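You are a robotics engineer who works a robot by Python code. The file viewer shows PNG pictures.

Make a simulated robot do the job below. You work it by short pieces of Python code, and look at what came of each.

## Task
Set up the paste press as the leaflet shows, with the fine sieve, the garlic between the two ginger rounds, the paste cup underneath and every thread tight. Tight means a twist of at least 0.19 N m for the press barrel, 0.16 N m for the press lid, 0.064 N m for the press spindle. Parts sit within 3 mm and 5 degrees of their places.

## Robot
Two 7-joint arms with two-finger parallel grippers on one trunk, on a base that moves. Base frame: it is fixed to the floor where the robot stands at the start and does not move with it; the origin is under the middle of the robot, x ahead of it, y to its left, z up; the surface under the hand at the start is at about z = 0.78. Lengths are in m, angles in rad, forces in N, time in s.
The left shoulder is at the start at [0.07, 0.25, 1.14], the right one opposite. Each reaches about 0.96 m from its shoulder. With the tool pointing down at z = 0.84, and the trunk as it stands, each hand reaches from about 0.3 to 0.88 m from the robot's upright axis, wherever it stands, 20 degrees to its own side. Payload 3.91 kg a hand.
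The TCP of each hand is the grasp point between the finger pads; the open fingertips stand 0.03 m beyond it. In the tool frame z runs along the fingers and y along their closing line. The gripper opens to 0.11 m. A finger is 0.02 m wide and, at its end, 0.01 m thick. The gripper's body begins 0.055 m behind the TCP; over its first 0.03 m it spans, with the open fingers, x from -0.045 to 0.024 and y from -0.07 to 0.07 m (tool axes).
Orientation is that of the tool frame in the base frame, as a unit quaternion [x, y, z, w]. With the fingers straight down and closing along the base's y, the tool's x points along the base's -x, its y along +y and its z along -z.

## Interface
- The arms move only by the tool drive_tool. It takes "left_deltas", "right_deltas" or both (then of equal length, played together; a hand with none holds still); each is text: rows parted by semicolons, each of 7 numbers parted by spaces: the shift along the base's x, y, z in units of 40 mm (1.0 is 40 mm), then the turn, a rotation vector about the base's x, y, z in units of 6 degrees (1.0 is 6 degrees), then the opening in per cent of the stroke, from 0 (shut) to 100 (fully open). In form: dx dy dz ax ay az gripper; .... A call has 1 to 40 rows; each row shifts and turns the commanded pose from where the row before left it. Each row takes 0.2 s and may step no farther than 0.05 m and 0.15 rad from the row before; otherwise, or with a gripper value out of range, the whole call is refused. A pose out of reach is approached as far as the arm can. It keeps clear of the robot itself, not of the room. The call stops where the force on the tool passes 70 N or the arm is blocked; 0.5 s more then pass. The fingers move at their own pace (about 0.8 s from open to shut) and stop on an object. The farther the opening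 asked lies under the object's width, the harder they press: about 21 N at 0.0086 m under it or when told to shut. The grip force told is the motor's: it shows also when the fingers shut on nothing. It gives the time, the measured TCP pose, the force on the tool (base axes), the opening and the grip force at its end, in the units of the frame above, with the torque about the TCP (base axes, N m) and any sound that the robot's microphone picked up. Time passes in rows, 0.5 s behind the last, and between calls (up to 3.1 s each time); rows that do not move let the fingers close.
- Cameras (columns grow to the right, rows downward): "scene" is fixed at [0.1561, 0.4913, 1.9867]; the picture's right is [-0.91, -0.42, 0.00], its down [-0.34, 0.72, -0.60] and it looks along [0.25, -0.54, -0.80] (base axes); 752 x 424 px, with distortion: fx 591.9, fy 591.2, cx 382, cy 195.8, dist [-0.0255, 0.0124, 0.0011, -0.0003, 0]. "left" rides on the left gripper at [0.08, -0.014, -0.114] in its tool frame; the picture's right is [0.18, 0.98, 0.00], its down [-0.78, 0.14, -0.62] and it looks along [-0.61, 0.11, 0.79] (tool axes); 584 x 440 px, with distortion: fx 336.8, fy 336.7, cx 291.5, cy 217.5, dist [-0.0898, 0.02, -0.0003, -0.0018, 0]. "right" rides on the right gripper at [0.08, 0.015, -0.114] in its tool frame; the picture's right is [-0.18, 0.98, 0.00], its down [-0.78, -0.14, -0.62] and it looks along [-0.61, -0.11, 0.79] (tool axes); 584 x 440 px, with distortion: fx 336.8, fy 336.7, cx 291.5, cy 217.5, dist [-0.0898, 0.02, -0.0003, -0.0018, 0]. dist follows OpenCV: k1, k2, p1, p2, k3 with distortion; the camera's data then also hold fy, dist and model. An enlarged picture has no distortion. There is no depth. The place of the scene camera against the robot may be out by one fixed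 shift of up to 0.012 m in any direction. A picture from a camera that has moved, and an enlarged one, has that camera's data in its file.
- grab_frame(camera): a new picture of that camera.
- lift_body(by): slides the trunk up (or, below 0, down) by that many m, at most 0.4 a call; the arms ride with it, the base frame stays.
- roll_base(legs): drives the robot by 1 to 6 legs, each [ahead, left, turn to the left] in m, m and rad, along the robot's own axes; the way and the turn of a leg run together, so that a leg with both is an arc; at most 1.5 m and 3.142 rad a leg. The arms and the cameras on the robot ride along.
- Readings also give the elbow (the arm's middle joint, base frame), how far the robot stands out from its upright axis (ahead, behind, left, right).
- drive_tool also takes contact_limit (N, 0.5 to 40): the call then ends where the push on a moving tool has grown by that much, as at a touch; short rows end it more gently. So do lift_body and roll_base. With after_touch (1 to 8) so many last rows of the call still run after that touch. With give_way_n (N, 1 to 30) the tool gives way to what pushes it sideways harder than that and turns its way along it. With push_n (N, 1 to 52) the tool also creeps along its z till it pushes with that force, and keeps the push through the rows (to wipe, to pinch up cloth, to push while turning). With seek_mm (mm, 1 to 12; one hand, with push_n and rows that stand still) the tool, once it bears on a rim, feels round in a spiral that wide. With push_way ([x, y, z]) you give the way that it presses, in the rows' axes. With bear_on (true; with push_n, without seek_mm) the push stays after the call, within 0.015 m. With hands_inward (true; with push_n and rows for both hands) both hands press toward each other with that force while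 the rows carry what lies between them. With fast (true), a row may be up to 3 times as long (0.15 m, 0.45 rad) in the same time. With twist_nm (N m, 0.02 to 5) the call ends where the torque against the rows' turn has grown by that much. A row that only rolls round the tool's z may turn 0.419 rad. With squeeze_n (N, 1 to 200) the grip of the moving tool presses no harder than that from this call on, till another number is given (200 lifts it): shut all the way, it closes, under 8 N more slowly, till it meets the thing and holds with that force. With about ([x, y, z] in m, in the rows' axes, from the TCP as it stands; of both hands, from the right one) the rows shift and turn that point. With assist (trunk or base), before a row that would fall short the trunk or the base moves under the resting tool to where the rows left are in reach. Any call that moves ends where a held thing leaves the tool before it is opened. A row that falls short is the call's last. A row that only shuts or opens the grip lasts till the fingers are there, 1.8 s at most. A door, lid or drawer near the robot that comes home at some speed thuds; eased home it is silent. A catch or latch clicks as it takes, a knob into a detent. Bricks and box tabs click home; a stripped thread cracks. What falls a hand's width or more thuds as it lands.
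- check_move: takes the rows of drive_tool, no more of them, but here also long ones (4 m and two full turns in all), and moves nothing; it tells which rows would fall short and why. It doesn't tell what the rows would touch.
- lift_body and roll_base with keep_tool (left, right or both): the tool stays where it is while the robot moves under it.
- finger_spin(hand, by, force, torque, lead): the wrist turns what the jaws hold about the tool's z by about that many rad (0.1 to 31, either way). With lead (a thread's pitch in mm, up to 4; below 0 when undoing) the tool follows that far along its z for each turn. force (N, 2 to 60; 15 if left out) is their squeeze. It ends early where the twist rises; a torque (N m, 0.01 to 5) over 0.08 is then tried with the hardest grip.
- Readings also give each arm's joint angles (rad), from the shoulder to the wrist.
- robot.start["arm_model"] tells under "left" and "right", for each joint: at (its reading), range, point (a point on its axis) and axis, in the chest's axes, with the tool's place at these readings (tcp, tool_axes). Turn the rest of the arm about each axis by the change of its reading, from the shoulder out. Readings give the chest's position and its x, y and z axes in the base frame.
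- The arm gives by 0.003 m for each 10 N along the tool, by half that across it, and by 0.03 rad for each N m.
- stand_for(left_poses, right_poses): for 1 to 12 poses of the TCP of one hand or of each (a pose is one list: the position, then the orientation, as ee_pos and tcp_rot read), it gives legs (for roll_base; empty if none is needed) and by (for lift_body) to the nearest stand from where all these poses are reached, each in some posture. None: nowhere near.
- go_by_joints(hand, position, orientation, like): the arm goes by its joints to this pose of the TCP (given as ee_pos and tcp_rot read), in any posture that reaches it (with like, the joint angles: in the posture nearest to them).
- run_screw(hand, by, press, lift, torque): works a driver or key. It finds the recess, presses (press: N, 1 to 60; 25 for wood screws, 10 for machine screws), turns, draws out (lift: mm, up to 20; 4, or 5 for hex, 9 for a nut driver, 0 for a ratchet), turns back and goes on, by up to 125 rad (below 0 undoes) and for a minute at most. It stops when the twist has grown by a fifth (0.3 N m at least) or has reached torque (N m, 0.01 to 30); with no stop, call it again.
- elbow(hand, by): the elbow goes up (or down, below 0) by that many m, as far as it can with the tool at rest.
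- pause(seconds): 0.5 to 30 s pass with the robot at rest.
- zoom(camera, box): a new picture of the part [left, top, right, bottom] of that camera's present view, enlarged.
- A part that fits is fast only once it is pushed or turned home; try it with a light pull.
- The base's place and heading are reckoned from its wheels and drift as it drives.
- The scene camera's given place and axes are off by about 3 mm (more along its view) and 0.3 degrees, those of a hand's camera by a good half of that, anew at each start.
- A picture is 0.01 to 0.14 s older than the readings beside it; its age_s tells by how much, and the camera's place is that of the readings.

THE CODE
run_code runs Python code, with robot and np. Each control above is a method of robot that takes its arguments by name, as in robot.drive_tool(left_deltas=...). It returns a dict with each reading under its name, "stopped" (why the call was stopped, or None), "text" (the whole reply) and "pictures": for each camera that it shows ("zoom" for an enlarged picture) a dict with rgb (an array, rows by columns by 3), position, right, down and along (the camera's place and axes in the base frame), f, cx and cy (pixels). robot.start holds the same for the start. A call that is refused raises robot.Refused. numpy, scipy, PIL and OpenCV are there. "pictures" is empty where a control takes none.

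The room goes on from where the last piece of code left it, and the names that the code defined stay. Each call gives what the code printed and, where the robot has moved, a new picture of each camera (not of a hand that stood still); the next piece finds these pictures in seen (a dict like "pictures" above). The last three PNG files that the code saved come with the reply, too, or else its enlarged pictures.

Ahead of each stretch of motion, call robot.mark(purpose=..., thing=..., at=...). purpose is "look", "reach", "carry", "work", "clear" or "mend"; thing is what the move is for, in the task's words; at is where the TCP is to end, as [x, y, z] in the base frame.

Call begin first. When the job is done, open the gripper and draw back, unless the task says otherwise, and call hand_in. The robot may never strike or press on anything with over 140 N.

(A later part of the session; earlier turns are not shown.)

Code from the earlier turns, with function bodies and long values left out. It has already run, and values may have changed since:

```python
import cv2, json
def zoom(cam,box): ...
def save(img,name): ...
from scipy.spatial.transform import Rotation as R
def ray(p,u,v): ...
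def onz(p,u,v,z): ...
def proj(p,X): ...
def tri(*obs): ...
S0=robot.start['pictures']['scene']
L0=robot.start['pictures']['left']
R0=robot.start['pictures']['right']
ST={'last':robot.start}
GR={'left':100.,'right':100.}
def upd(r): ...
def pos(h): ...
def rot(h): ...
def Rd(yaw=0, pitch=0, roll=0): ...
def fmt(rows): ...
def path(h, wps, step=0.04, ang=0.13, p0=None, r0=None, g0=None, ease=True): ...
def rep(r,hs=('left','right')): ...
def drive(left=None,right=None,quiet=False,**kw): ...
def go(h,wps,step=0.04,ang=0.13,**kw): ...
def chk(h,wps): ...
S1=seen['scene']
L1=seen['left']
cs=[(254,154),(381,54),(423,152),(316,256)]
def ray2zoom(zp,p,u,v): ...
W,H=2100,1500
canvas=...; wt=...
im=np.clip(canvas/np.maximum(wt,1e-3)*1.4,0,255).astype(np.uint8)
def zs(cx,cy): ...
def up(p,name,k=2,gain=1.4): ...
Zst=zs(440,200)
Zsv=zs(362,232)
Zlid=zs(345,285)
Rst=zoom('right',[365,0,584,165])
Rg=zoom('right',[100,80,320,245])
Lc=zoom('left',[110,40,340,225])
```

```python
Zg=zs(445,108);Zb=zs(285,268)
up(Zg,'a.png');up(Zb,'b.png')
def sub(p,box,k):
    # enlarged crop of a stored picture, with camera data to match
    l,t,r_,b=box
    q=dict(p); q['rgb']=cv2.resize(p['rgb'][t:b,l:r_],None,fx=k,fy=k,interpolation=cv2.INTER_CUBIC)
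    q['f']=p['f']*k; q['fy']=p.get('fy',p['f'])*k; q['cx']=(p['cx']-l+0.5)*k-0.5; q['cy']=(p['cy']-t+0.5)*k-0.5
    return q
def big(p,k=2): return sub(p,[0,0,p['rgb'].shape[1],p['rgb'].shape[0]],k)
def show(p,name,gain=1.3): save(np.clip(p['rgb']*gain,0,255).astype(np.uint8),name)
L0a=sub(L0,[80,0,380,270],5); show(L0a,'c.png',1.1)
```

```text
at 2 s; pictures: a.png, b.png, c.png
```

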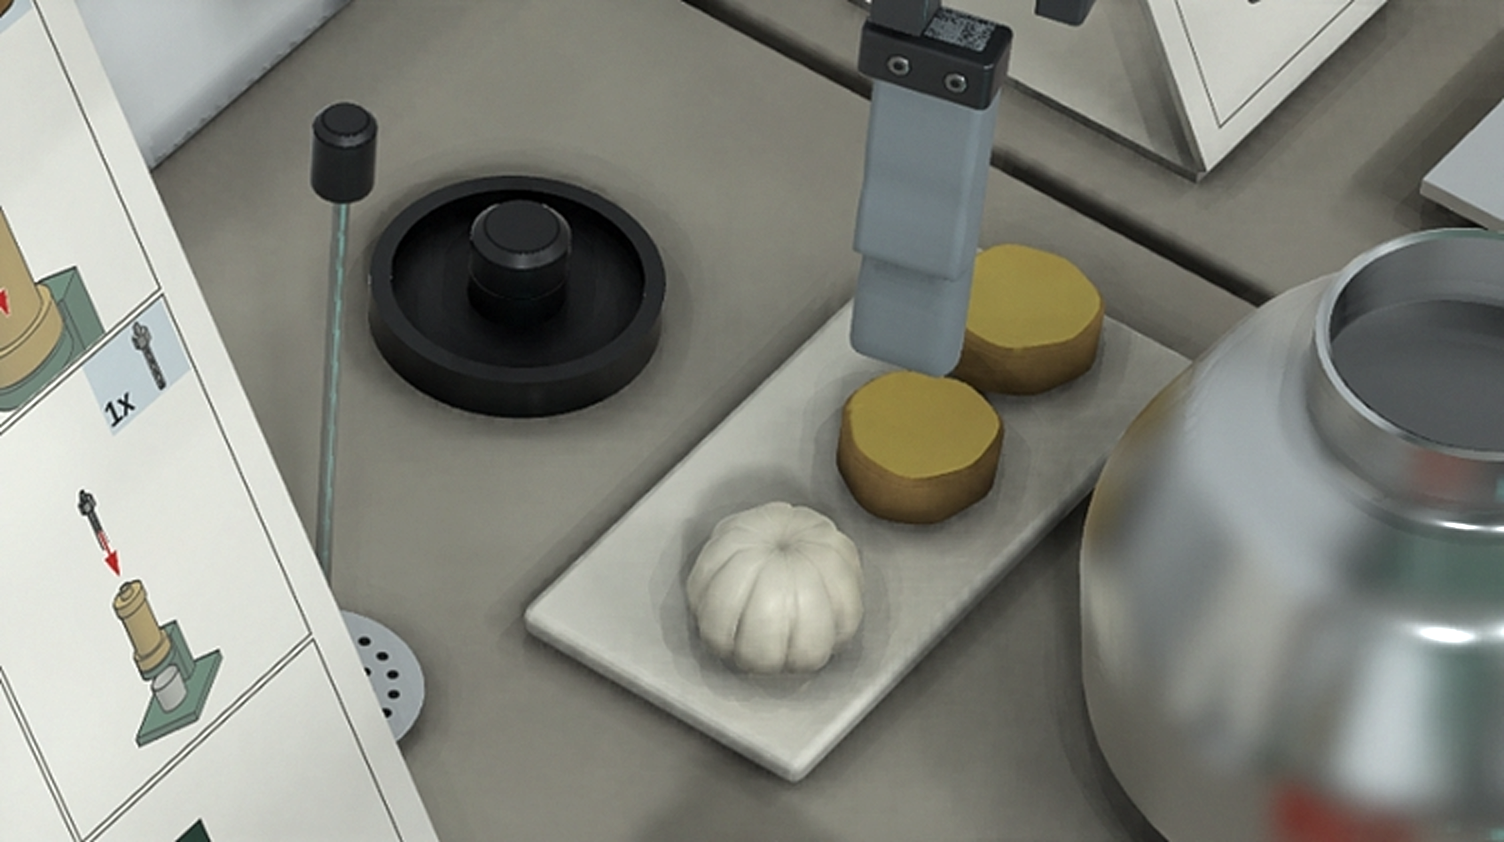

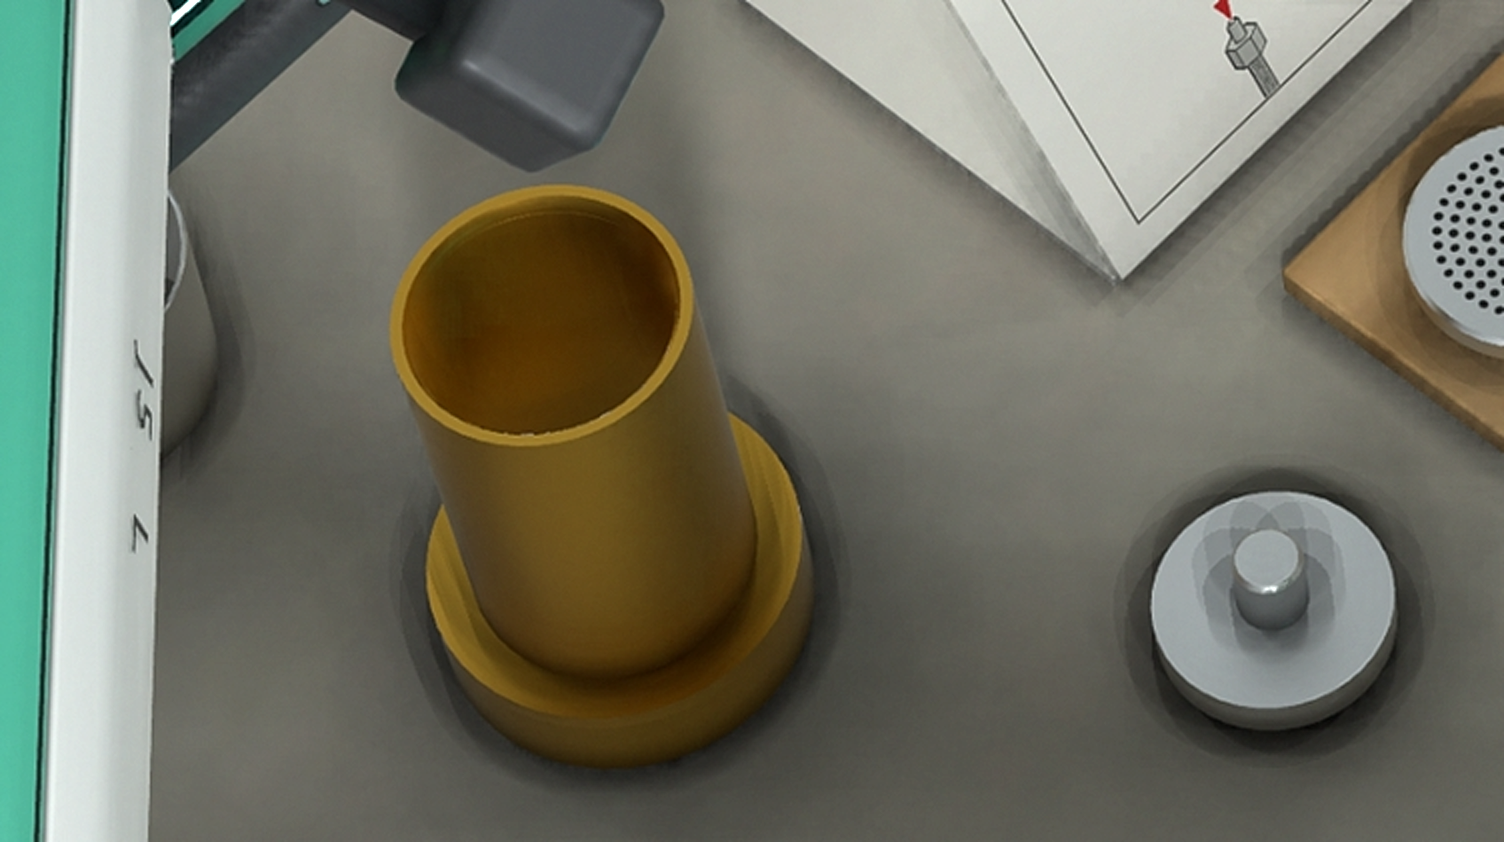

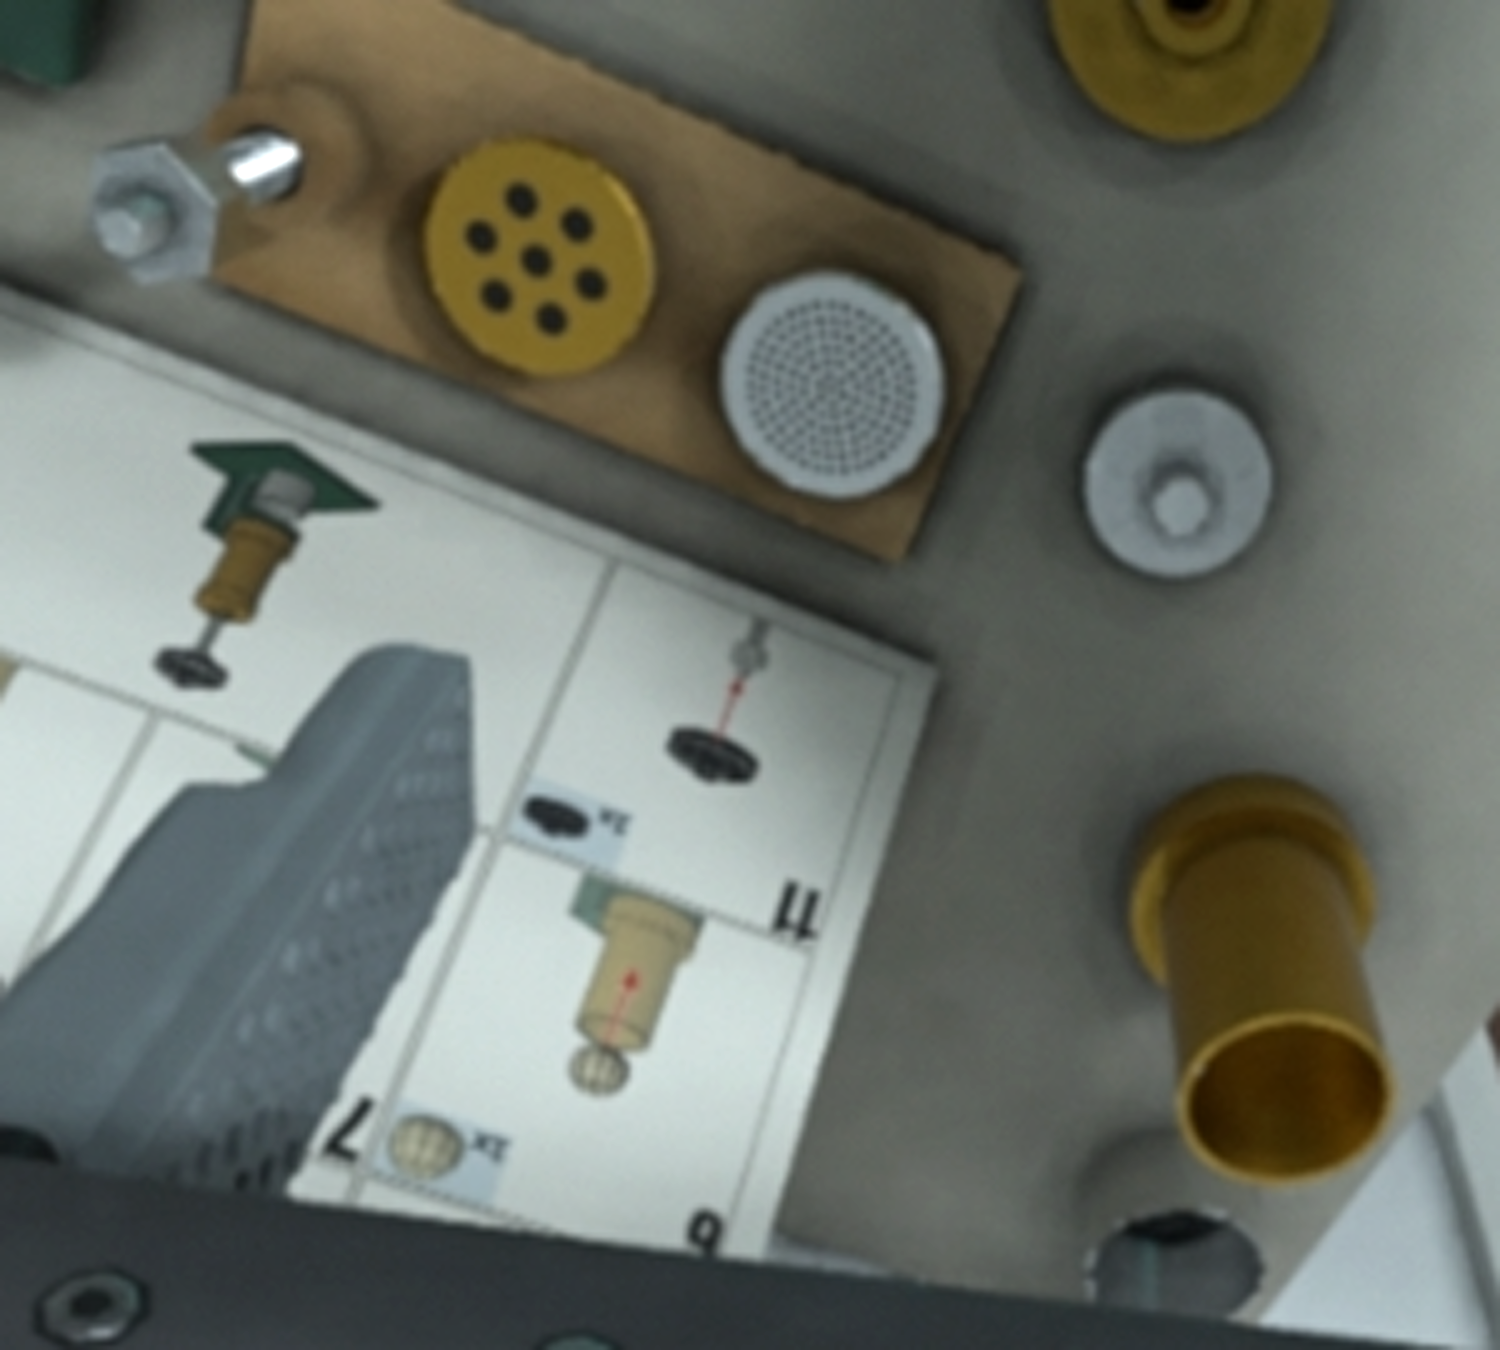

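```python
from scipy.optimize import least_squares
from scipy.ndimage import map_coordinates, gaussian_filter
def tag(p,c): p['cam']=c; return p
for p in (S0,S1,Zst,Zsv,Zlid,Zg,Zb): tag(p,'scene')
for p in (L0,L1,Lc,L0a): tag(p,'left')
for p in (R0,Rst,Rg): tag(p,'right')
Zst2,Zsv2,Zlid2,Zg2,Zb2,Lc2,Rst2,Rg2=[big(p) for p in (Zst,Zsv,Zlid,Zg,Zb,Lc,Rst,Rg)]
CAL={'scene':np.zeros(6),'left':np.zeros(6),'right':np.zeros(6)}
def cor(p,cal=None):
    c=(cal or CAL)[p['cam']]
    A=np.stack([p['right'],p['down'],p['along']],1)
    U,_,Vt=np.linalg.svd(A);A=U@Vt
    q=dict(p);q['position']=np.array(p['position'])+A@c[:3]
    B=A@R.from_rotvec(c[3:]).as_matrix();q['right'],q['down'],q['along']=B.T
    return q
def rays(p,uv):
    uv=np.atleast_2d(np.array(uv,float));fy=p.get('fy',p['f'])
    if p.get('dist') is not None:
        K=np.array([[p['f'],0,p['cx']],[0,fy,p['cy']],[0,0,1.]])
        xy=cv2.undistortPointsIter(uv[:,None,:],K,np.array(p['dist'],float),None,None,(3,30,1e-9))[:,0]
    else: xy=np.stack([(uv[:,0]-p['cx'])/p['f'],(uv[:,1]-p['cy'])/fy],1)
    return np.array(p['along'])+xy[:,:1]*np.array(p['right'])+xy[:,1:]*np.array(p['down'])
def onzs(p,uv,z):
    d=rays(p,uv);o=np.array(p['position']);return o+d*((z-o[2])/d[:,2:3])
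PTS={
'coarse':[(Zsv2,848,424),(L0a,536,260),(Rst2,1101,537)],
'sp_top':[(Zst2,97,381),(L0a,121,228),(Rst2,1130,655)],
'bA':[(Zlid2,865,292),(L0a,1022,270)],
'bB':[(Zlid2,564,69),(L0a,900,562)],
'bC':[(Zsv2,1232,328),(Rst2,835,308)],
'bD':[(Zsv2,941,134),(Rst2,678,655)],
'lf1':[(Zsv2,214,656),(L0a,900,678),(Lc2,13,50)],
'lf2':[(Zsv2,484,396),(L0a,614,561),(Rst2,1040,787)],
'pist':[(Zlid2,547,353),(L0a,1180,508)],
'garlic':[(Zg2,785,545),(Rg2,665,301)],
'pl1':[(Zg2,526,613),(Rg2,817,439)],
'pl2':[(Zg2,795,768),(Rg2,814,129)],
'wheel':[(Zg2,521,227),(Rg2,499,680)],
'fine':[(Zsv2,610,663),(L0a,832,386)],
}
def circ_pts(c,r,a): return np.stack([c[0]+r*np.cos(a),c[1]+r*np.sin(a),np.full(len(a),c[2])],1)
def overlay(p,circs=(),pts=(),name='a.png',gain=1.3,lines=()):
    q=cor(p);im=np.clip(p['rgb']*gain,0,255).astype(np.uint8).copy()
    for c in circs:
        uv=proj(q,circ_pts(c[:3],c[3],np.linspace(0,2*np.pi,90)))
        for u,v in uv:
            if abs(u)<5000 and abs(v)<5000: cv2.circle(im,(int(round(u)),int(round(v))),1,(255,0,255),-1)
    for X in pts:
        u,v=proj(q,X)[0];cv2.drawMarker(im,(int(round(u)),int(round(v))),(255,0,0),cv2.MARKER_CROSS,14,1)
    for Ls in lines:
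        uv=proj(q,np.array(Ls));cv2.polylines(im,[np.round(uv).astype(np.int32)],False,(0,255,255),1)
    if name: save(im,name)
    return im
CIR={
'barrel_top':[(Zb2,[(391,330),(557,185),(693,288),(520,446),(440,229),(645,400)]),(Lc2,[(294,365),(410,255),(566,405),(450,517),(520,300)]),(L0a,[(1177,1105),(1290,1012),(1392,1095),(1280,1184)])],
'cup_top':[(Lc2,[(502,715),(595,634),(708,728),(615,807),(655,650)]),(L0a,[(1086,1275),(1175,1208),(1264,1265)]),(S0,[(213.5,256),(227,244.5),(238.5,254),(225,265.3)])],
'ring_in':[(Zst2,[(693,193),(798,110),(905,195),(800,277)]),(Rst2,[(561,150),(645,266),(849,40),(790,180),(600,45)])],
}
def bundle(PTS,CIR,extra=None):
    names=list(PTS);cn=list(CIR);x0=[np.concatenate([CAL[k] for k in ('scene','left','right')])]
    for n in names: x0.append(tri(*[(cor(p),u,v) for p,u,v in PTS[n]])[0])
    for n in cn:
        c=tri(*[(cor(p),*np.mean(uv,0)) for p,uv in CIR[n]])[0] if n not in SOL else SOL[n][:3]
        x0.append(np.r_[c,0.025 if n not in SOL else SOL[n][3]])
    x0=np.concatenate(x0)
    def unpack(x):
        cal={k:x[6*i:6*i+6] for i,k in enumerate(('scene','left','right'))}
        s={n:x[18+3*i:21+3*i] for i,n in enumerate(names)};o=18+3*len(names)
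        s.update({n:x[o+4*i:o+4*i+4] for i,n in enumerate(cn)});return cal,s
    def f(x,detail=False):
        cal,s=unpack(x);res=[];cache={};det={}
        def cc(p):
            if id(p) not in cache: cache[id(p)]=cor(p,cal)
            return cache[id(p)]
        res+=list(cal['scene'][:3]/0.007)+list(cal['scene'][3:]/0.004)
        for k in ('left','right'): res+=list(cal[k][:3]/0.0015)+list(cal[k][3:]/0.0025)
        for n in names:
            for p,u,v in PTS[n]:
                q=cc(p);D=np.linalg.norm(s[n]-q['position']);e=(proj(q,s[n])[0]-[u,v])/q['f']*D
                res+=list(e/0.0005);det.setdefault(n,[]).append(round(np.linalg.norm(e)*1000,2))
        for n in cn:
            for p,uv in CIR[n]:
                X=onzs(cc(p),uv,s[n][2]);e=np.linalg.norm(X[:,:2]-s[n][:2],axis=1)-s[n][3]
                res+=list(e/0.0005*min(1,np.sqrt(5/len(e))));det.setdefault(n,[]).append(round(np.sqrt(np.mean(e**2))*1000,2))
        if extra: res+=list(extra(s,cal))
        return det if detail else np.array(res)
    o=least_squares(f,x0,loss='soft_l1',x_scale=0.001)
    cal,s=unpack(o.x);CAL.update(cal);SOL.update(s);det=f(o.x,True)
    for k in cal: print(k,cal[k][:3]*1000,np.degrees(cal[k][3:]))
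    for n in s: print(n,s[n],det[n])
SOL={}
bundle(PTS,CIR)
```

```text
scene [ -3.3412   2.7233 -10.512 ] [-0.0769 -0.1953  0.0641]
left [-2.0775 -0.3409  0.0378] [0.0415 0.0288 0.0271]
right [ 0.8658 -0.0437 -0.1497] [-0.0446  0.0199  0.0398]
coarse [ 0.516  -0.1933  0.8048] [np.float64(0.18), np.float64(0.14), np.float64(0.07)]
sp_top [ 0.5016 -0.2489  0.8881] [np.float64(0.64), np.float64(0.61), np.float64(0.21)]
bA [ 0.5032 -0.0831  0.7879] [np.float64(0.13), np.float64(0.11)]
bB [ 0.5796 -0.1026  0.788 ] [np.float64(0.03), np.float64(0.03)]
bC [ 0.4586 -0.2576  0.7884] [np.float64(1.39), np.float64(0.56)]
bD [ 0.5354 -0.2759  0.7894] [np.float64(0.78), np.float64(0.67)]
lf1 [ 0.6092 -0.0984  0.7936] [np.float64(0.47), np.float64(0.29), np.float64(0.18)]
lf2 [ 0.5895 -0.1752  0.7935] [np.float64(0.22), np.float64(0.37), np.float64(0.1)]
pist [ 0.5463 -0.0365  0.8077] [np.float64(0.14), np.float64(0.14)]
garlic [ 0.4808 -0.6117  0.821 ] [np.float64(0.54), np.float64(0.67)]
pl1 [ 0.5357 -0.5938  0.791 ] [np.float64(0.15), np.float64(0.15)]
pl2 [ 0.4605 -0.5755  0.7899] [np.float64(0.43), np.float64(0.41)]
wheel [ 0.5774 -0.6881  0.8158] [np.float64(0.27), np.float64(0.27)]
fine [ 0.5334 -0.1234  0.8053] [np.float64(0.44), np.float64(0.4)]
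barrel_top [0.662  0.0111 0.8873 0.0273] [np.float64(0.11), np.float64(0.46), np.float64(0.32)]
cup_top [0.7847 0.0146 0.824  0.0289] [np.float64(0.52), np.float64(0.11), np.float64(0.77)]
ring_in [ 0.3946 -0.3499  0.8889  0.021 ] [np.float64(0.09), np.float64(0.4)]
at 2 s; pictures: none, as the robot has not moved
```

```python
def fitc(p,uv,z):
    X=onzs(cor(p),uv,z);A=np.c_[2*X[:,:2],np.ones(len(X))];s=np.linalg.lstsq(A,(X[:,:2]**2).sum(1),rcond=None)[0]
    r=np.sqrt(s[2]+s[0]**2+s[1]**2);return np.array([s[0],s[1],z,r])
def fit_axis(p,uv,xy):
    # circle about a known upright axis: gives z and r
    f=lambda x:np.linalg.norm(onzs(cor(p),uv,x[0])[:,:2]-xy[:2],axis=1)-x[1]
    o=least_squares(f,[0.85,0.03]);return o.x,np.abs(o.fun).max().round(4)
def z_at(p,u,v,xy,r):
    # height where the ray meets the near side of an upright cylinder
    o,d=ray(cor(p),u,v);a=d[:2]@d[:2];b=(o[:2]-xy[:2])@d[:2];c=(o[:2]-xy[:2])@(o[:2]-xy[:2])-r*r
    t=(-b-np.sqrt(max(b*b-a*c,0)))/a;return (o+t*d)[2]
def P(p,u,v,z): return onz(cor(p),u,v,z)
def T(*obs): return tri(*[(cor(p),u,v) for p,u,v in obs])
rc=SOL['ring_in']
print('white',fit_axis(Zst2,[(680,377),(626,430),(640,526),(772,592),(905,480),(868,402)],rc))
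print('white R',fit_axis(Rst2,[(336,2),(309,110),(340,200),(414,234),(612,50),(570,145)],rc))
print('ring outer top',fit_axis(Zst2,[(646,185),(800,67),(955,190),(800,316)],rc))
print('ring recess',fit_axis(Zst2,[(662,188),(800,81),(937,190),(800,296)],rc))
print('ring bottom',z_at(Zst2,795,352,rc,0.031))
print('green ring top',fit_axis(Zst2,[(612,235),(800,377),(974,235),(680,345),(920,340)],rc))
print('green ring bot',z_at(Zst2,790,410,rc,0.0365))
print('col',T((Zst2,554,160),(Rst2,620,428)),T((Zst2,537,6),(Rst2,400,570)),T((Zst2,440,97),(Rst2,562,578)))
for u,v in [(226,470),(1176,415),(800,835)]: print('base corner',P(Zst2,u,v,0.792))
print('base R',P(Rst2,33,492,0.792))
print('tumbler',T((Zst2,481,488),(L0,62,-60)))
for z in (0.90,0.92,0.94,0.96): print(fitc(Zst2,[(320,490),(475,358),(642,490),(485,618)],z))
print('tumb bottom',fitc(Zsv2,[(1250,625),(1290,690),(1380,722),(1470,697)],0.78))
print('fine',fitc(Zsv2,[(478,668),(612,554),(742,660),(610,780)],0.804), z_at(Zsv2,612,794,SOL['fine'],0.0255))
print('piston',fit_axis(Zlid2,[(431,400),(555,288),(675,392),(550,503)],SOL['pist']),fitc(Zlid2,[(513,355),(548,325),(581,353),(547,383)],0.8077))
for z in (0.795,0.80): print('lid',fitc(Zlid2,[(956,512),(1120,365),(1281,510),(1118,657)],z),fitc(L0a,[(1050,10),(1190,143),(1332,10),(1100,110),(1290,100)],z))
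print('barrel collar',fit_axis(Zb2,[(427,575),(600,719),(803,530),(770,455),(500,690)],SOL['barrel_top']),fit_axis(Zb2,[(620,768),(520,745),(740,730),(813,590)],SOL['barrel_top']))
print('barrel inner',fitc(Zb2,[(403,328),(555,196),(681,292),(522,435)],0.8873))
print('cup bottom',fit_axis(Lc2,[(620,566),(560,590),(700,610)],SOL['cup_top']))
print('table',P(Lc2,790,866,0.78),P(Lc2,280,792,0.78),P(Lc2,955,2,0.78))
print('leaflet corners',P(S1,316,256,0.785),P(S1,423,152,0.785),T((S1,254,154),(L1,0,330)))
```

```text
white (array([0.7943, 0.0298]), np.float64(0.0005))
white R (array([0.7969, 0.0301]), np.float64(0.0005))
ring outer top (array([0.8899, 0.031 ]), np.float64(0.0007))
ring recess (array([0.8907, 0.0272]), np.float64(0.0001))
ring bottom 0.8776056262278265
green ring top (array([0.8758, 0.036 ]), np.float64(0.0008))
green ring bot 0.8658416445212793
col (array([ 0.4453, -0.3467,  0.8764]), [0.0003, 0.0003]) (array([ 0.4646, -0.3831,  0.8757]), [0.0007, 0.0007]) (array([ 0.4724, -0.3522,  0.876 ]), [0.0, 0.0])
base corner [ 0.4971 -0.305   0.792 ]
base corner [ 0.3218 -0.4025  0.792 ]
base corner [ 0.3548 -0.2709  0.792 ]
base R [ 0.4654 -0.4371  0.792 ]
tumbler (array([ 0.429 , -0.2839,  0.8574]), [0.0052, 0.0052])
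[ 0.4209 -0.2496  0.9     0.0306]
[ 0.4161 -0.2359  0.92    0.03  ]
[ 0.4112 -0.2222  0.94    0.0294]
[ 0.4063 -0.2084  0.96    0.0289]
tumb bottom [ 0.4076 -0.2137  0.78    0.0269]
fine [ 0.5339 -0.1235  0.804   0.0258] 0.7988027360043666
piston (array([1.9935, 0.664 ]), np.float64(0.0)) [ 0.5461 -0.0363  0.8077  0.0063]
lid [ 0.4372 -0.0584  0.795   0.0305] [ 0.4379 -0.0567  0.795   0.0309]
lid [ 0.4361 -0.0561  0.8     0.0304] [ 0.4376 -0.0571  0.8     0.0306]
barrel collar (array([0.7988, 0.0351]), np.float64(0.0006)) (array([0.7767, 0.0346]), np.float64(0.0004))
barrel inner [0.6619 0.0113 0.8873 0.025 ]
cup bottom (array([0.7773, 0.0256]), np.float64(0.0))
table [0.8745 0.0557 0.78  ] [ 0.833  -0.1096  0.78  ] [0.615  0.1231 0.78  ]
leaflet corners [ 0.6099 -0.0897  0.785 ] [ 0.5063 -0.4984  0.785 ] (array([ 0.745 , -0.1164,  1.0602]), [0.0016, 0.0016])
at 2 s; pictures: none, as the robot has not moved
```

```python
AM=robot.start['arm_model']
def fk(h,q,all_=False):
    m=AM[h];Rm=np.eye(3);t=np.zeros(3);pts=[]
    for i in range(7):
        a=np.array(m['axis'][i]);a=a/np.linalg.norm(a);p=np.array(m['point'][i])
        pts.append(Rm@p+t)
        Ri=R.from_rotvec(a*(q[i]-m['at'][i])).as_matrix()
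        t=t+Rm@(p-Ri@p);Rm=Rm@Ri
    c=np.array(ST['last']['chest position']);
    X=Rm@np.array(m['tcp'])+t+c;O=Rm@np.array(m['tool_axes']).T
    return (X,O,[p+c for p in pts]) if all_ else (X,O)
def ik(h,X,Rt,q0):
    lo,hi=np.array(AM[h]['range']).T;q0=np.clip(np.array(q0,float),lo+1e-3,hi-1e-3)
    def f(q):
        x,O=fk(h,q);return np.r_[(x-X)*10,R.from_matrix(O@Rt.as_matrix().T).as_rotvec()*2,(q-q0)*0.01]
    o=least_squares(f,q0,bounds=(lo,hi));return o.x,np.linalg.norm(o.fun[:6])
print(fk('left',ST['last']['left_joint angles']),pos('left'))
def longrows(h,wps,p0=None,r0=None):
    p=pos(h) if p0 is None else p0;r=rot(h) if r0 is None else r0;rows=[]
    for w in wps:
        rows.append(list((np.array(w[0])-p)/0.04)+list(np.degrees((w[1]*r.inv()).as_rotvec())/6)+[w[2] if len(w)>2 else GR[h]]);p=np.array(w[0]);r=w[1]
    return rows
def chkl(h,wps):
    r=robot.check_move(**{h+'_deltas':fmt(longrows(h,wps))});return r['text']
cup=SOL['cup_top'][:2];ring=SOL['ring_in'][:2]
for th in (50,60):
  for ya,yb in ((-65,-35),(-65,-14),(-75,-45)):
    Ra=Rd(ya,th);Rb=Rd(yb,th);za=Ra.apply([0,0,1]);zb=Rb.apply([0,0,1])
    A=np.r_[cup,0.806]-0.02*za;B=np.r_[ring,0.82]-0.02*zb
    hb=np.array([np.cos(np.radians(yb)),np.sin(np.radians(yb)),0])
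    print(th,ya,yb,chkl('left',[(A-0.08*za,Ra),(A,Ra),(A+[0,0.03,0.17],Ra),([0.33,0.0,1.0],Rb),(B-0.09*hb+[0,0,0.18],Rb),(B-0.09*hb,Rb),(B,Rb)]))
    qa,e=ik('left',A,Ra,ST['last']['left_joint angles']);qb,e2=ik('left',B,Rb,qa);print('   ',qa,round(e,3),qb,round(e2,3))
```

```text
(array([0.6268, 0.1142, 1.0837]), array([[-0.9712,  0.2381,  0.0046],
       [ 0.2381,  0.9712, -0.0061],
       [-0.006 , -0.0048, -1.    ]])) [0.63   0.1122 1.0793]
50 -65 -35 left hand would fall short: row 1, 2, 3, 4, 5, 7 (row 1: joint 7 at its end (1 is at the shoulder); short by 0.088 m and 0.436 rad; another posture of the arm reaches the last pose; with assist the robot looks for a place from which the rows are in reach)
    [ 1.6982  0.1535 -2.5656  1.0754 -2.5454 -0.43   -1.811 ] 0.0 [ 1.2349 -0.4014 -1.8657  1.5661 -2.7649  1.3621 -1.5452] 0.0
50 -65 -14 left hand would fall short: row 1, 2, 3, 4, 5, 6, 7 (row 1: joint 7 at its end (1 is at the shoulder); short by 0.088 m and 0.436 rad; no clear posture reaches the last pose from here; it does with the base -0.071 m ahead and -0.071 to the left; it does with the tool turned by [-0.332, 0.087, -0.401] rad about the base axes; with assist the robot looks for a place from which the rows are in reach)
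    [ 1.6982  0.1535 -2.5656  1.0754 -2.5454 -0.43   -1.811 ] 0.0 [ 1.0658 -0.4014 -1.7478  1.5311 -2.8623  1.5908 -1.4789] 0.324
50 -75 -45 left hand would fall short: row 1, 2, 3, 4, 5 (row 1: joint 7 at its end (1 is at the shoulder); short by 0.12 m and 0.646 rad; another posture of the arm reaches the last pose; with assist the robot looks for a place from which the rows are in reach)
    [ 1.6532  0.1329 -2.5656  0.933  -2.6745 -0.6461 -1.7941] 0.0 [ 1.4389 -0.4014 -1.9865  1.6139 -2.6613  1.1272 -1.4669] 0.0
60 -65 -35 left hand would fall short: row 1, 2, 3, 4, 5, 6, 7 (row 1: joint 7 at its end (1 is at the shoulder); short by 0.091 m and 0.489 rad; another posture of the arm reaches the last pose; with assist the robot looks for a place from which the rows are in reach)
    [ 1.6085  0.2443 -2.4288  1.082  -2.3769 -0.45   -2.106 ] 0.0 [ 1.3054 -0.4014 -1.9646  1.6114 -2.8623  1.3333 -1.3873] 0.134
60 -65 -14 left hand would fall short: row 1, 2, 3, 4, 5, 6, 7 (row 1: joint 7 at its end (1 is at the shoulder); short by 0.091 m and 0.489 rad; no clear posture reaches the last pose from here; it does with the base -0.071 m ahead and -0.071 to the left; it does with the tool turned by [-0.244, 0.07, -0.454] rad about the base axes; with assist the robot looks for a place from which the rows are in reach)
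    [ 1.6085  0.2443 -2.4288  1.082  -2.3769 -0.45   -2.106 ] 0.0 [ 1.1727 -0.4014 -1.8559  1.5712 -2.8623  1.5628 -1.349 ] 0.469
60 -75 -45 left hand would fall short: row 1, 2, 3, 4, 5, 6, 7 (row 1: joint 7 at its end (1 is at the shoulder); short by 0.125 m and 0.698 rad; another posture of the arm reaches the last pose; with assist the robot looks for a place from which the rows are in reach)
    [ 1.5814  0.1924 -2.4792  0.9206 -2.5234 -0.6904 -2.005 ] 0.0 [ 1.426  -0.4014 -2.0486  1.644  -2.8623  1.1628 -1.3299] 0.063
at 2 s; pictures: scene
```

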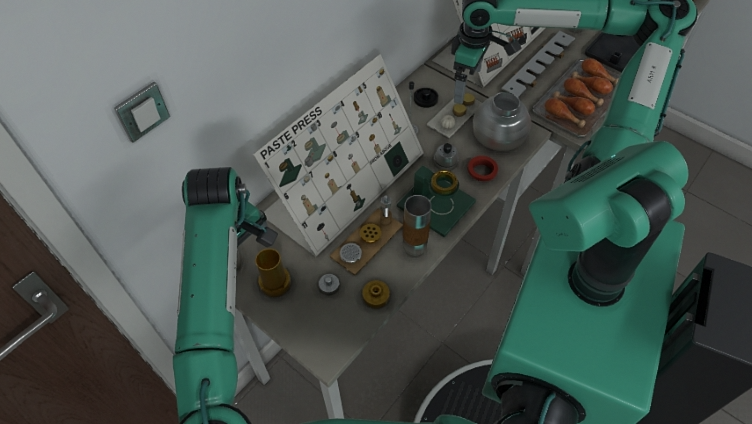

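```python
def Rf(yaw,th): return Rd(yaw+180,-th)   # camera on top, fingers pointing along yaw
for th in (50,55):
  for ya,yb in ((-65,-35),(-60,-40),(-70,-45)):
    Ra=Rf(ya,th);Rb=Rf(yb,th);za=Ra.apply([0,0,1]);zb=Rb.apply([0,0,1])
    A=np.r_[cup,0.806]-0.02*za;B=np.r_[ring,0.82]-0.02*zb
    hb=np.array([np.cos(np.radians(yb)),np.sin(np.radians(yb)),0])
    print(th,ya,yb,chkl('left',[(A-0.08*za+[0,0,0.05],Ra),(A,Ra),(A+[0,0.03,0.17],Ra),([0.33,0.0,1.0],Rb),(B-0.09*hb+[0,0,0.18],Rb),(B-0.09*hb,Rb),(B,Rb)]))
    qa,e=ik('left',A,Ra,[1.6,0.3,-1.5,1.2,-1.5,0.8,0]);qb,e2=ik('left',B,Rb,qa);print('   ',qa,round(e,3),qb,round(e2,3))
for y in (0,90,166):
    print(y,chkl('left',[(np.r_[ring,1.1],Rd(y)),(np.r_[ring,0.9],Rd(y)),(np.r_[ring,1.2],Rd(y))]))
for z in (0.91,0.98,1.1,1.15): print(z,ik('left',np.r_[ring,z],Rd(90),robot.start['left_joint angles']))
print(robot.stand_for(left_poses=[list(np.r_[B,Rb.as_quat()]),list(np.r_[A,Ra.as_quat()]),list(np.r_[ring,0.91,Rd(90).as_quat()]),list(np.r_[ring,1.15,Rd(90).as_quat()])])['text'])
```

```text
50 -65 -35 left hand would fall short: row 4, 5, 7 (row 4: joint 4 at its end (1 is at the shoulder); short by 0.091 m and 0.105 rad; another posture of the arm reaches the last pose; with assist the robot looks for a place from which the rows are in reach)
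    [ 1.179   0.3752 -1.3906  1.0757 -1.3596  0.6829 -0.7365] 0.0 [ 1.1095 -0.3713 -1.783   1.566  -2.8623  1.4039  1.4718] 0.0
50 -60 -40 left hand would fall short: row 4, 5 (row 4: joint 4 at its end (1 is at the shoulder); short by 0.088 m and 0.07 rad; another posture of the arm reaches the last pose; with assist the robot looks for a place from which the rows are in reach)
    [ 1.2091  0.3961 -1.4681  1.1345 -1.438   0.5906 -0.5515] 0.0 [ 1.103  -0.3357 -1.7683  1.5926 -2.8623  1.3355  1.3951] 0.0
50 -70 -45 left hand would fall short: row 4, 5 (row 4: joint 4 at its end (1 is at the shoulder); short by 0.083 m and 0.07 rad; another posture of the arm reaches the last pose; with assist the robot looks for a place from which the rows are in reach)
    [ 1.1618  0.3482 -1.33    1.0089 -1.2991  0.7775 -0.8944] 0.0 [ 1.0822 -0.299  -1.7423  1.6138 -2.8623  1.2688  1.2985] 0.0
55 -65 -35 left hand would fall short: row 4, 5, 6, 7 (row 4: joint 4 at its end (1 is at the shoulder); short by 0.101 m and 0.122 rad; another posture of the arm reaches the last pose; with assist the robot looks for a place from which the rows are in reach)
    [ 1.117   0.3853 -1.311   1.083  -1.3224  0.6483 -0.8299] 0.0 [ 1.234  -0.4014 -1.9084  1.5818 -2.8623  1.3672  1.6604] 0.006
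55 -60 -40 left hand would fall short: row 4, 5 (row 4: joint 4 at its end (1 is at the shoulder); short by 0.099 m and 0.07 rad; another posture of the arm reaches the last pose; with assist the robot looks for a place from which the rows are in reach)
    [ 1.1475  0.4107 -1.3957  1.1455 -1.4032  0.5411 -0.6436] 0.0 [ 1.2582 -0.373  -1.9175  1.6089 -2.8623  1.2855  1.6283] 0.0
55 -70 -45 left hand would fall short: row 4, 5 (row 4: joint 4 at its end (1 is at the shoulder); short by 0.092 m and 0.087 rad; another posture of the arm reaches the last pose; with assist the robot looks for a place from which the rows are in reach)
    [ 1.1036  0.3551 -1.25    1.0119 -1.2606  0.7542 -0.9838] 0.0 [ 1.2764 -0.3421 -1.9215  1.6316 -2.8623  1.1994  1.5863] 0.001
0 left hand would fall short: row 1, 2, 3 (row 1: the arm would meet the robot's body; short by 0.062 m and 0.017 rad; no clear posture reaches the last pose from here; it does with the base 0.0 m ahead and -0.1 to the left; it does with the tool turned by [-0.524, 0.0, 0.0] rad about the base axes; with assist the robot looks for a place from which the rows are in reach)
90 left hand would fall short: row 1, 2, 3 (row 1: the arm would meet the robot's body; short by 0.066 m and 0.227 rad; no clear posture reaches the last pose from here; it does with the base 0.0 m ahead and -0.1 to the left; it does with the tool turned by [-0.524, 0.0, 0.0] rad about the base axes; with assist the robot looks for a place from which the rows are in reach)
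166 left hand would fall short: row 1, 2, 3 (row 1: the arm would meet the robot's body; short by 0.07 m and 0.419 rad; no clear posture reaches the last pose from here; it does with the base 0.0 m ahead and -0.1 to the left; it does with the tool turned by [-0.454, -0.262, 0.0] rad about the base axes; with assist the robot looks for a place from which the rows are in reach)
0.91 (array([ 1.4357, -0.4014, -1.5709,  1.3023, -1.7091,  1.4488,  0.1323]), np.float64(0.4128188031417001))
0.98 (array([ 1.6494, -0.4014, -1.5709,  1.3065, -1.4973,  1.4197,  0.1374]), np.float64(0.4148739891030139))
1.1 (array([ 1.993 , -0.4014, -1.5709,  1.235 , -1.1532,  1.4068,  0.0605]), np.float64(0.4060922349331409))
1.15 (array([ 2.1151, -0.4014, -1.5708,  1.1794, -1.0301,  1.4272,  0.0091]), np.float64(0.40959548559680903))
legs: [[0.075, -0.075, 0.0]]
by: 0.0
at 2 s; pictures: scene
```

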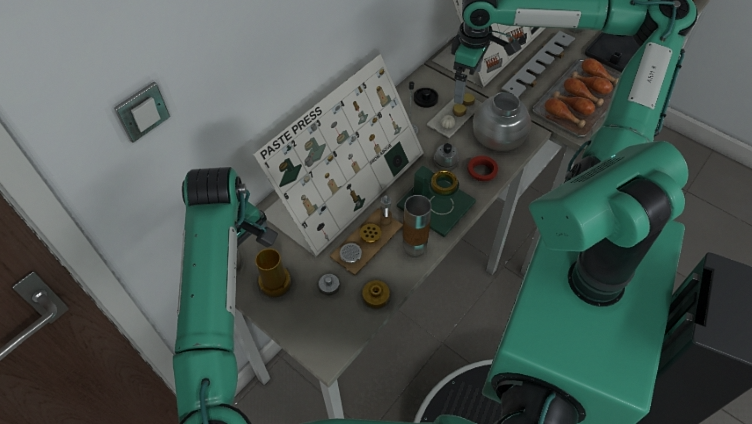

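```python
for u,v,z in [(662,122,0),(750,165,0),(720,255,0.9),(720,255,1.2),(745,300,1.0),(492,272,0),(524,270,0),(470,365,0.2),(420,410,0.2)]: print((u,v,z),P(S1,u,v,z))
a=tag(zoom('scene',[400,160,752,424]),'scene');show(a,'a.png',1.8)
def toR(X,b):
    c,s=np.cos(b[2]),np.sin(b[2]);d=np.array(X[:2])-b[:2];return np.r_[c*d[0]+s*d[1],-s*d[0]+c*d[1],X[2]]
b=np.array([-0.085,-0.215,np.radians(-14)]);Rb_=R.from_euler('z',-b[2])
def test(h,name,X,Rt,q0):
    q,e=ik(h,toR(X,b),Rb_*Rt,q0);print(name,toR(X,b).round(3),q.round(2),round(e,3));return q
qL=[1.4,0.3,-1.3,1.6,-1.4,1.2,0]
for yb in (-14,-25,-35):
    Rb=Rf(yb,55);B=np.r_[ring,0.82]-0.02*Rb.apply([0,0,1]);hb=np.array([np.cos(np.radians(yb)),np.sin(np.radians(yb)),0])
    test('left','cup place',B,Rb,qL);test('left','cup pre',B-0.09*hb,Rb,qL)
    print(chkl('left',[(toR(B-0.09*hb+[0,0.2,0.15],b),Rb_*Rf(-60,55)),(toR(B-0.09*hb+[0,0,0.15],b),Rb_*Rb),(toR(B-0.09*hb,b),Rb_*Rb),(toR(B,b),Rb_*Rb)]))
for z in (0.91,1.0,1.15): test('left','stand',np.r_[ring,z],Rd(60),qL)
test('left','barrel',[0.662,0.011,0.87],Rd(60),qL)
qR=robot.start['right_joint angles']
test('right','wheel',[0.577,-0.688,0.83],Rd(-14),qR);test('right','g2',[0.455,-0.72,0.82],Rd(-14),qR);test('right','stand',np.r_[ring,1.15],Rd(-14),qR)
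```

```text
(662, 122, 0) [-0.2046 -1.7913  0.    ]
(750, 165, 0) [-0.6019 -1.6894 -0.    ]
(720, 255, 0.9) [-0.2219 -0.4037  0.9   ]
(720, 255, 1.2) [-0.1184 -0.1557  1.2   ]
(745, 300, 1.0) [-0.2411 -0.2385  1.    ]
(492, 272, 0) [ 0.2579 -0.6961  0.    ]
(524, 270, 0) [ 0.1489 -0.7565  0.    ]
(470, 365, 0.2) [ 0.2023 -0.2317  0.2   ]
(420, 410, 0.2) [ 0.2896 -0.038   0.2   ]
cup place [ 0.482 -0.015  0.831] [ 1.35  0.21 -1.98  2.1  -2.86  1.74  2.03] 0.0
cup pre [ 0.392 -0.015  0.831] [ 1.3   0.1  -2.05  2.24 -2.86  1.98  2.18] 0.0
left hand would fall short: row 1, 2, 3, 4 (row 1: joint 4 at its end (1 is at the shoulder); short by 0.07 m and 0.576 rad; another posture of the arm reaches the last pose; with assist the robot looks for a place from which the rows are in reach)
cup place [ 0.482 -0.012  0.831] [ 1.54  0.2  -2.17  2.15 -2.86  1.52  2.12] 0.001
cup pre [0.394 0.005 0.831] [ 1.53  0.09 -2.27  2.34 -2.86  1.75  2.31] 0.001
left hand would fall short: row 1, 2, 3, 4 (row 1: joint 4 at its end (1 is at the shoulder); short by 0.068 m and 0.559 rad; another posture of the arm reaches the last pose; with assist the robot looks for a place from which the rows are in reach)
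cup place [ 0.483 -0.009  0.831] [ 1.93 -0.13 -2.57  2.18 -2.86  1.22  2.61] 0.02
cup pre [0.399 0.023 0.831] [ 1.86 -0.16 -2.57  2.39 -2.86  1.5   2.68] 0.052
left hand would fall short: row 1, 2, 3, 4 (row 1: joint 4 at its end (1 is at the shoulder); short by 0.063 m and 0.524 rad; another posture of the arm reaches the last pose; with assist the robot looks for a place from which the rows are in reach)
stand [ 0.498 -0.015  0.91 ] [ 1.53  0.31 -1.63  1.82 -1.63  1.51 -0.33] 0.0
stand [ 0.498 -0.015  1.   ] [ 1.63  0.31 -1.52  1.82 -1.49  1.63 -0.34] 0.0
stand [ 0.498 -0.015  1.15 ] [ 1.81  0.27 -1.34  1.69 -1.29  1.83 -0.36] 0.0
barrel [0.67 0.4  0.87] [ 1.42  0.89 -1.55  1.37 -1.64  1.46 -1.37] 0.0
wheel [ 0.757 -0.299  0.83 ] [ 1.12  0.46 -0.93  0.98  1.   -1.67  0.36] 0.0
g2 [ 0.646 -0.359  0.82 ] [ 0.87  0.75 -0.8   1.46  1.05 -1.74  0.47] 0.0
stand [ 0.498 -0.015  1.15 ] [-1.14  2.57  1.57  1.92  1.99 -1.46  1.37] 0.594
at 2 s; pictures: scene, a.png
```

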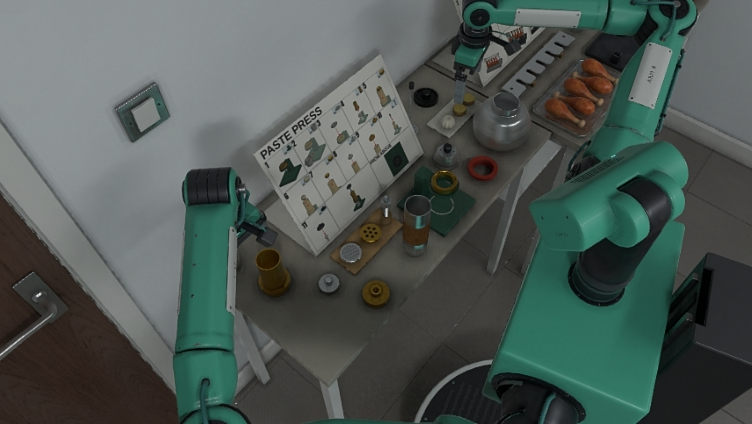

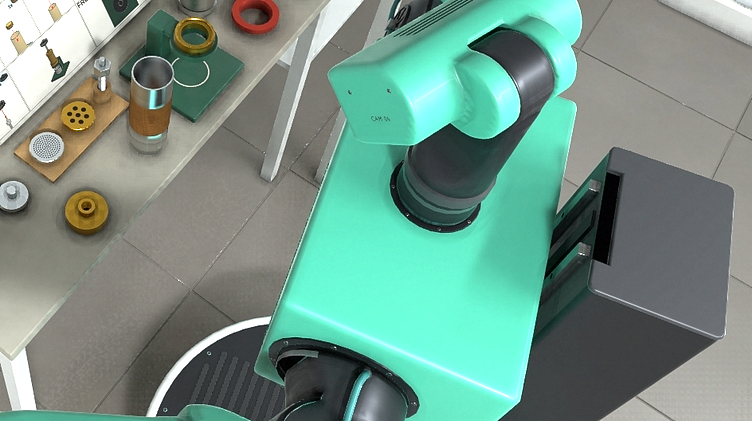

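```python
th=50
Ra=Rf(-62,th);za=Ra.apply([0,0,1]);A=np.r_[cup,0.806]-0.022*za
for bb in ([-0.085,-0.215,-14],[-0.12,-0.2,-14],[-0.11,-0.15,-14],[-0.15,-0.15,-14],[-0.12,-0.2,0]):
  b=np.array([bb[0],bb[1],np.radians(bb[2])]);Rb_=R.from_euler('z',-b[2])
  for yb in (-25,-36):
    Rb=Rf(yb,th);B=np.r_[ring,0.82]-0.022*Rb.apply([0,0,1]);hb=np.array([np.cos(np.radians(yb)),np.sin(np.radians(yb)),0])
    t=chkl('left',[(A-0.08*za+[0,0,0.05],Ra),(A,Ra),(A+[0,0.0,0.15],Ra),(toR(B-0.08*hb+[0,0,0.13],b),Rb_*Rb),(toR(B-0.08*hb,b),Rb_*Rb),(toR(B,b),Rb_*Rb)])
    print(bb,yb,toR(B,b).round(3),t[:150])
```

```text
[-0.085, -0.215, -14] -25 [ 0.481 -0.012  0.834] every row is in reach
[-0.085, -0.215, -14] -36 [ 0.482 -0.009  0.834] left hand would fall short: row 4 (row 4: joint 4 at its end (1 is at the shoulder); short by 0.01 m and 0.017 rad; another posture of the arm reaches
[-0.12, -0.2, -14] -25 [ 0.519 -0.018  0.834] every row is in reach
[-0.12, -0.2, -14] -36 [ 0.52  -0.015  0.834] every row is in reach
[-0.11, -0.15, -14] -25 [ 0.521 -0.069  0.834] every row is in reach
[-0.11, -0.15, -14] -36 [ 0.522 -0.066  0.834] every row is in reach
[-0.15, -0.15, -14] -25 [ 0.56  -0.059  0.834] every row is in reach
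[-0.15, -0.15, -14] -36 [ 0.561 -0.056  0.834] every row is in reach
[-0.12, -0.2, 0] -25 [ 0.499 -0.143  0.834] every row is in reach
[-0.12, -0.2, 0] -36 [ 0.501 -0.14   0.834] every row is in reach
at 2 s; pictures: scene
```

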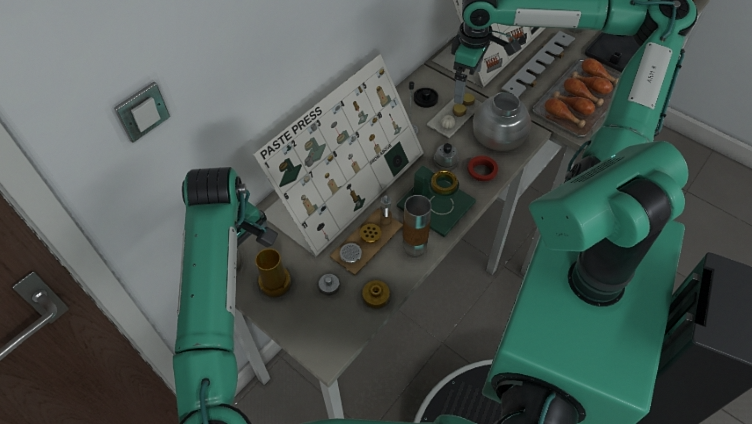

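```python
Ra=Rf(-66,50);za=Ra.apply([0,0,1]);A=np.r_[cup,0.806]-0.022*za
pre=A-0.075*za
wp=[(pre-0.05*za+[0,0,0.04],Ra,78),(pre,Ra,78)]
rows=path('left',wp);print(len(rows),robot.check_move(left_deltas=fmt(rows))['text'])
robot.mark(purpose='reach',thing='paste cup',at=list(A))
r=drive(left=rows)
```

```text
21 every row is in reach
stopped: None | clock 7.2
 left pos [0.754, 0.083, 0.8691] ypr [113.89  49.65  -0.29] F [-0.6, -0.1, -0.1] T [-0.03, -0.04, 0.0] w 0.0862 grip 0.0
   q [1.26, 0.555, -1.438, 1.285, -1.307, 0.707, -0.689] elbow [0.4042, 0.4445, 1.0385]
at 7 s; pictures: scene, left
```

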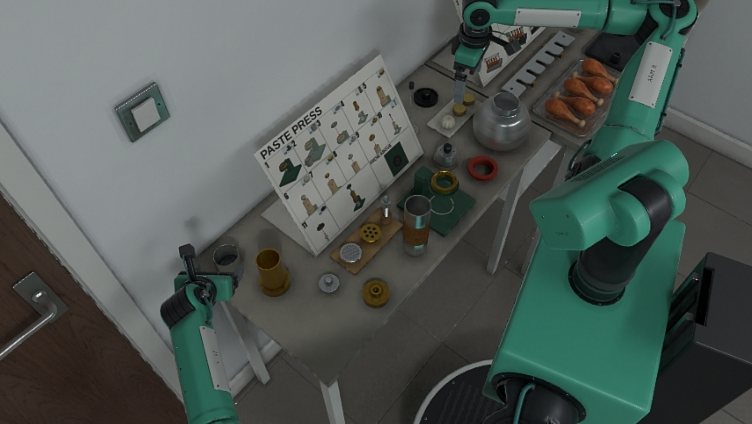

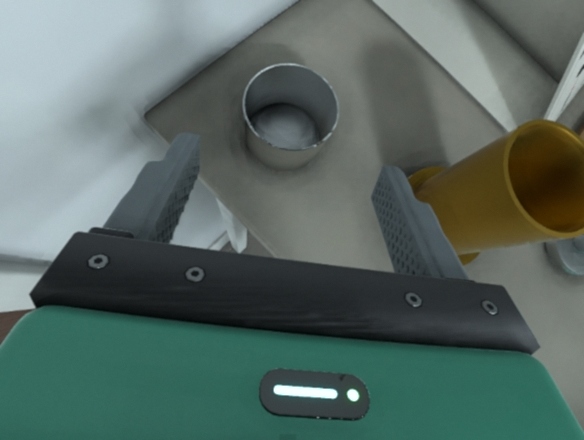

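```python
Lcup=big(tag(zoom('left',[200,30,400,190]),'left'));Zc=big(tag(zs(240,270),'scene'))
ct=SOL['cup_top']
overlay(Lcup,[ct,[ct[0],ct[1],0.78,0.026]],name='a.png');overlay(Zc,[ct,[ct[0],ct[1],0.78,0.026],SOL['barrel_top']],name='b.png')
```

```text
at 7 s; pictures: a.png, b.png
```

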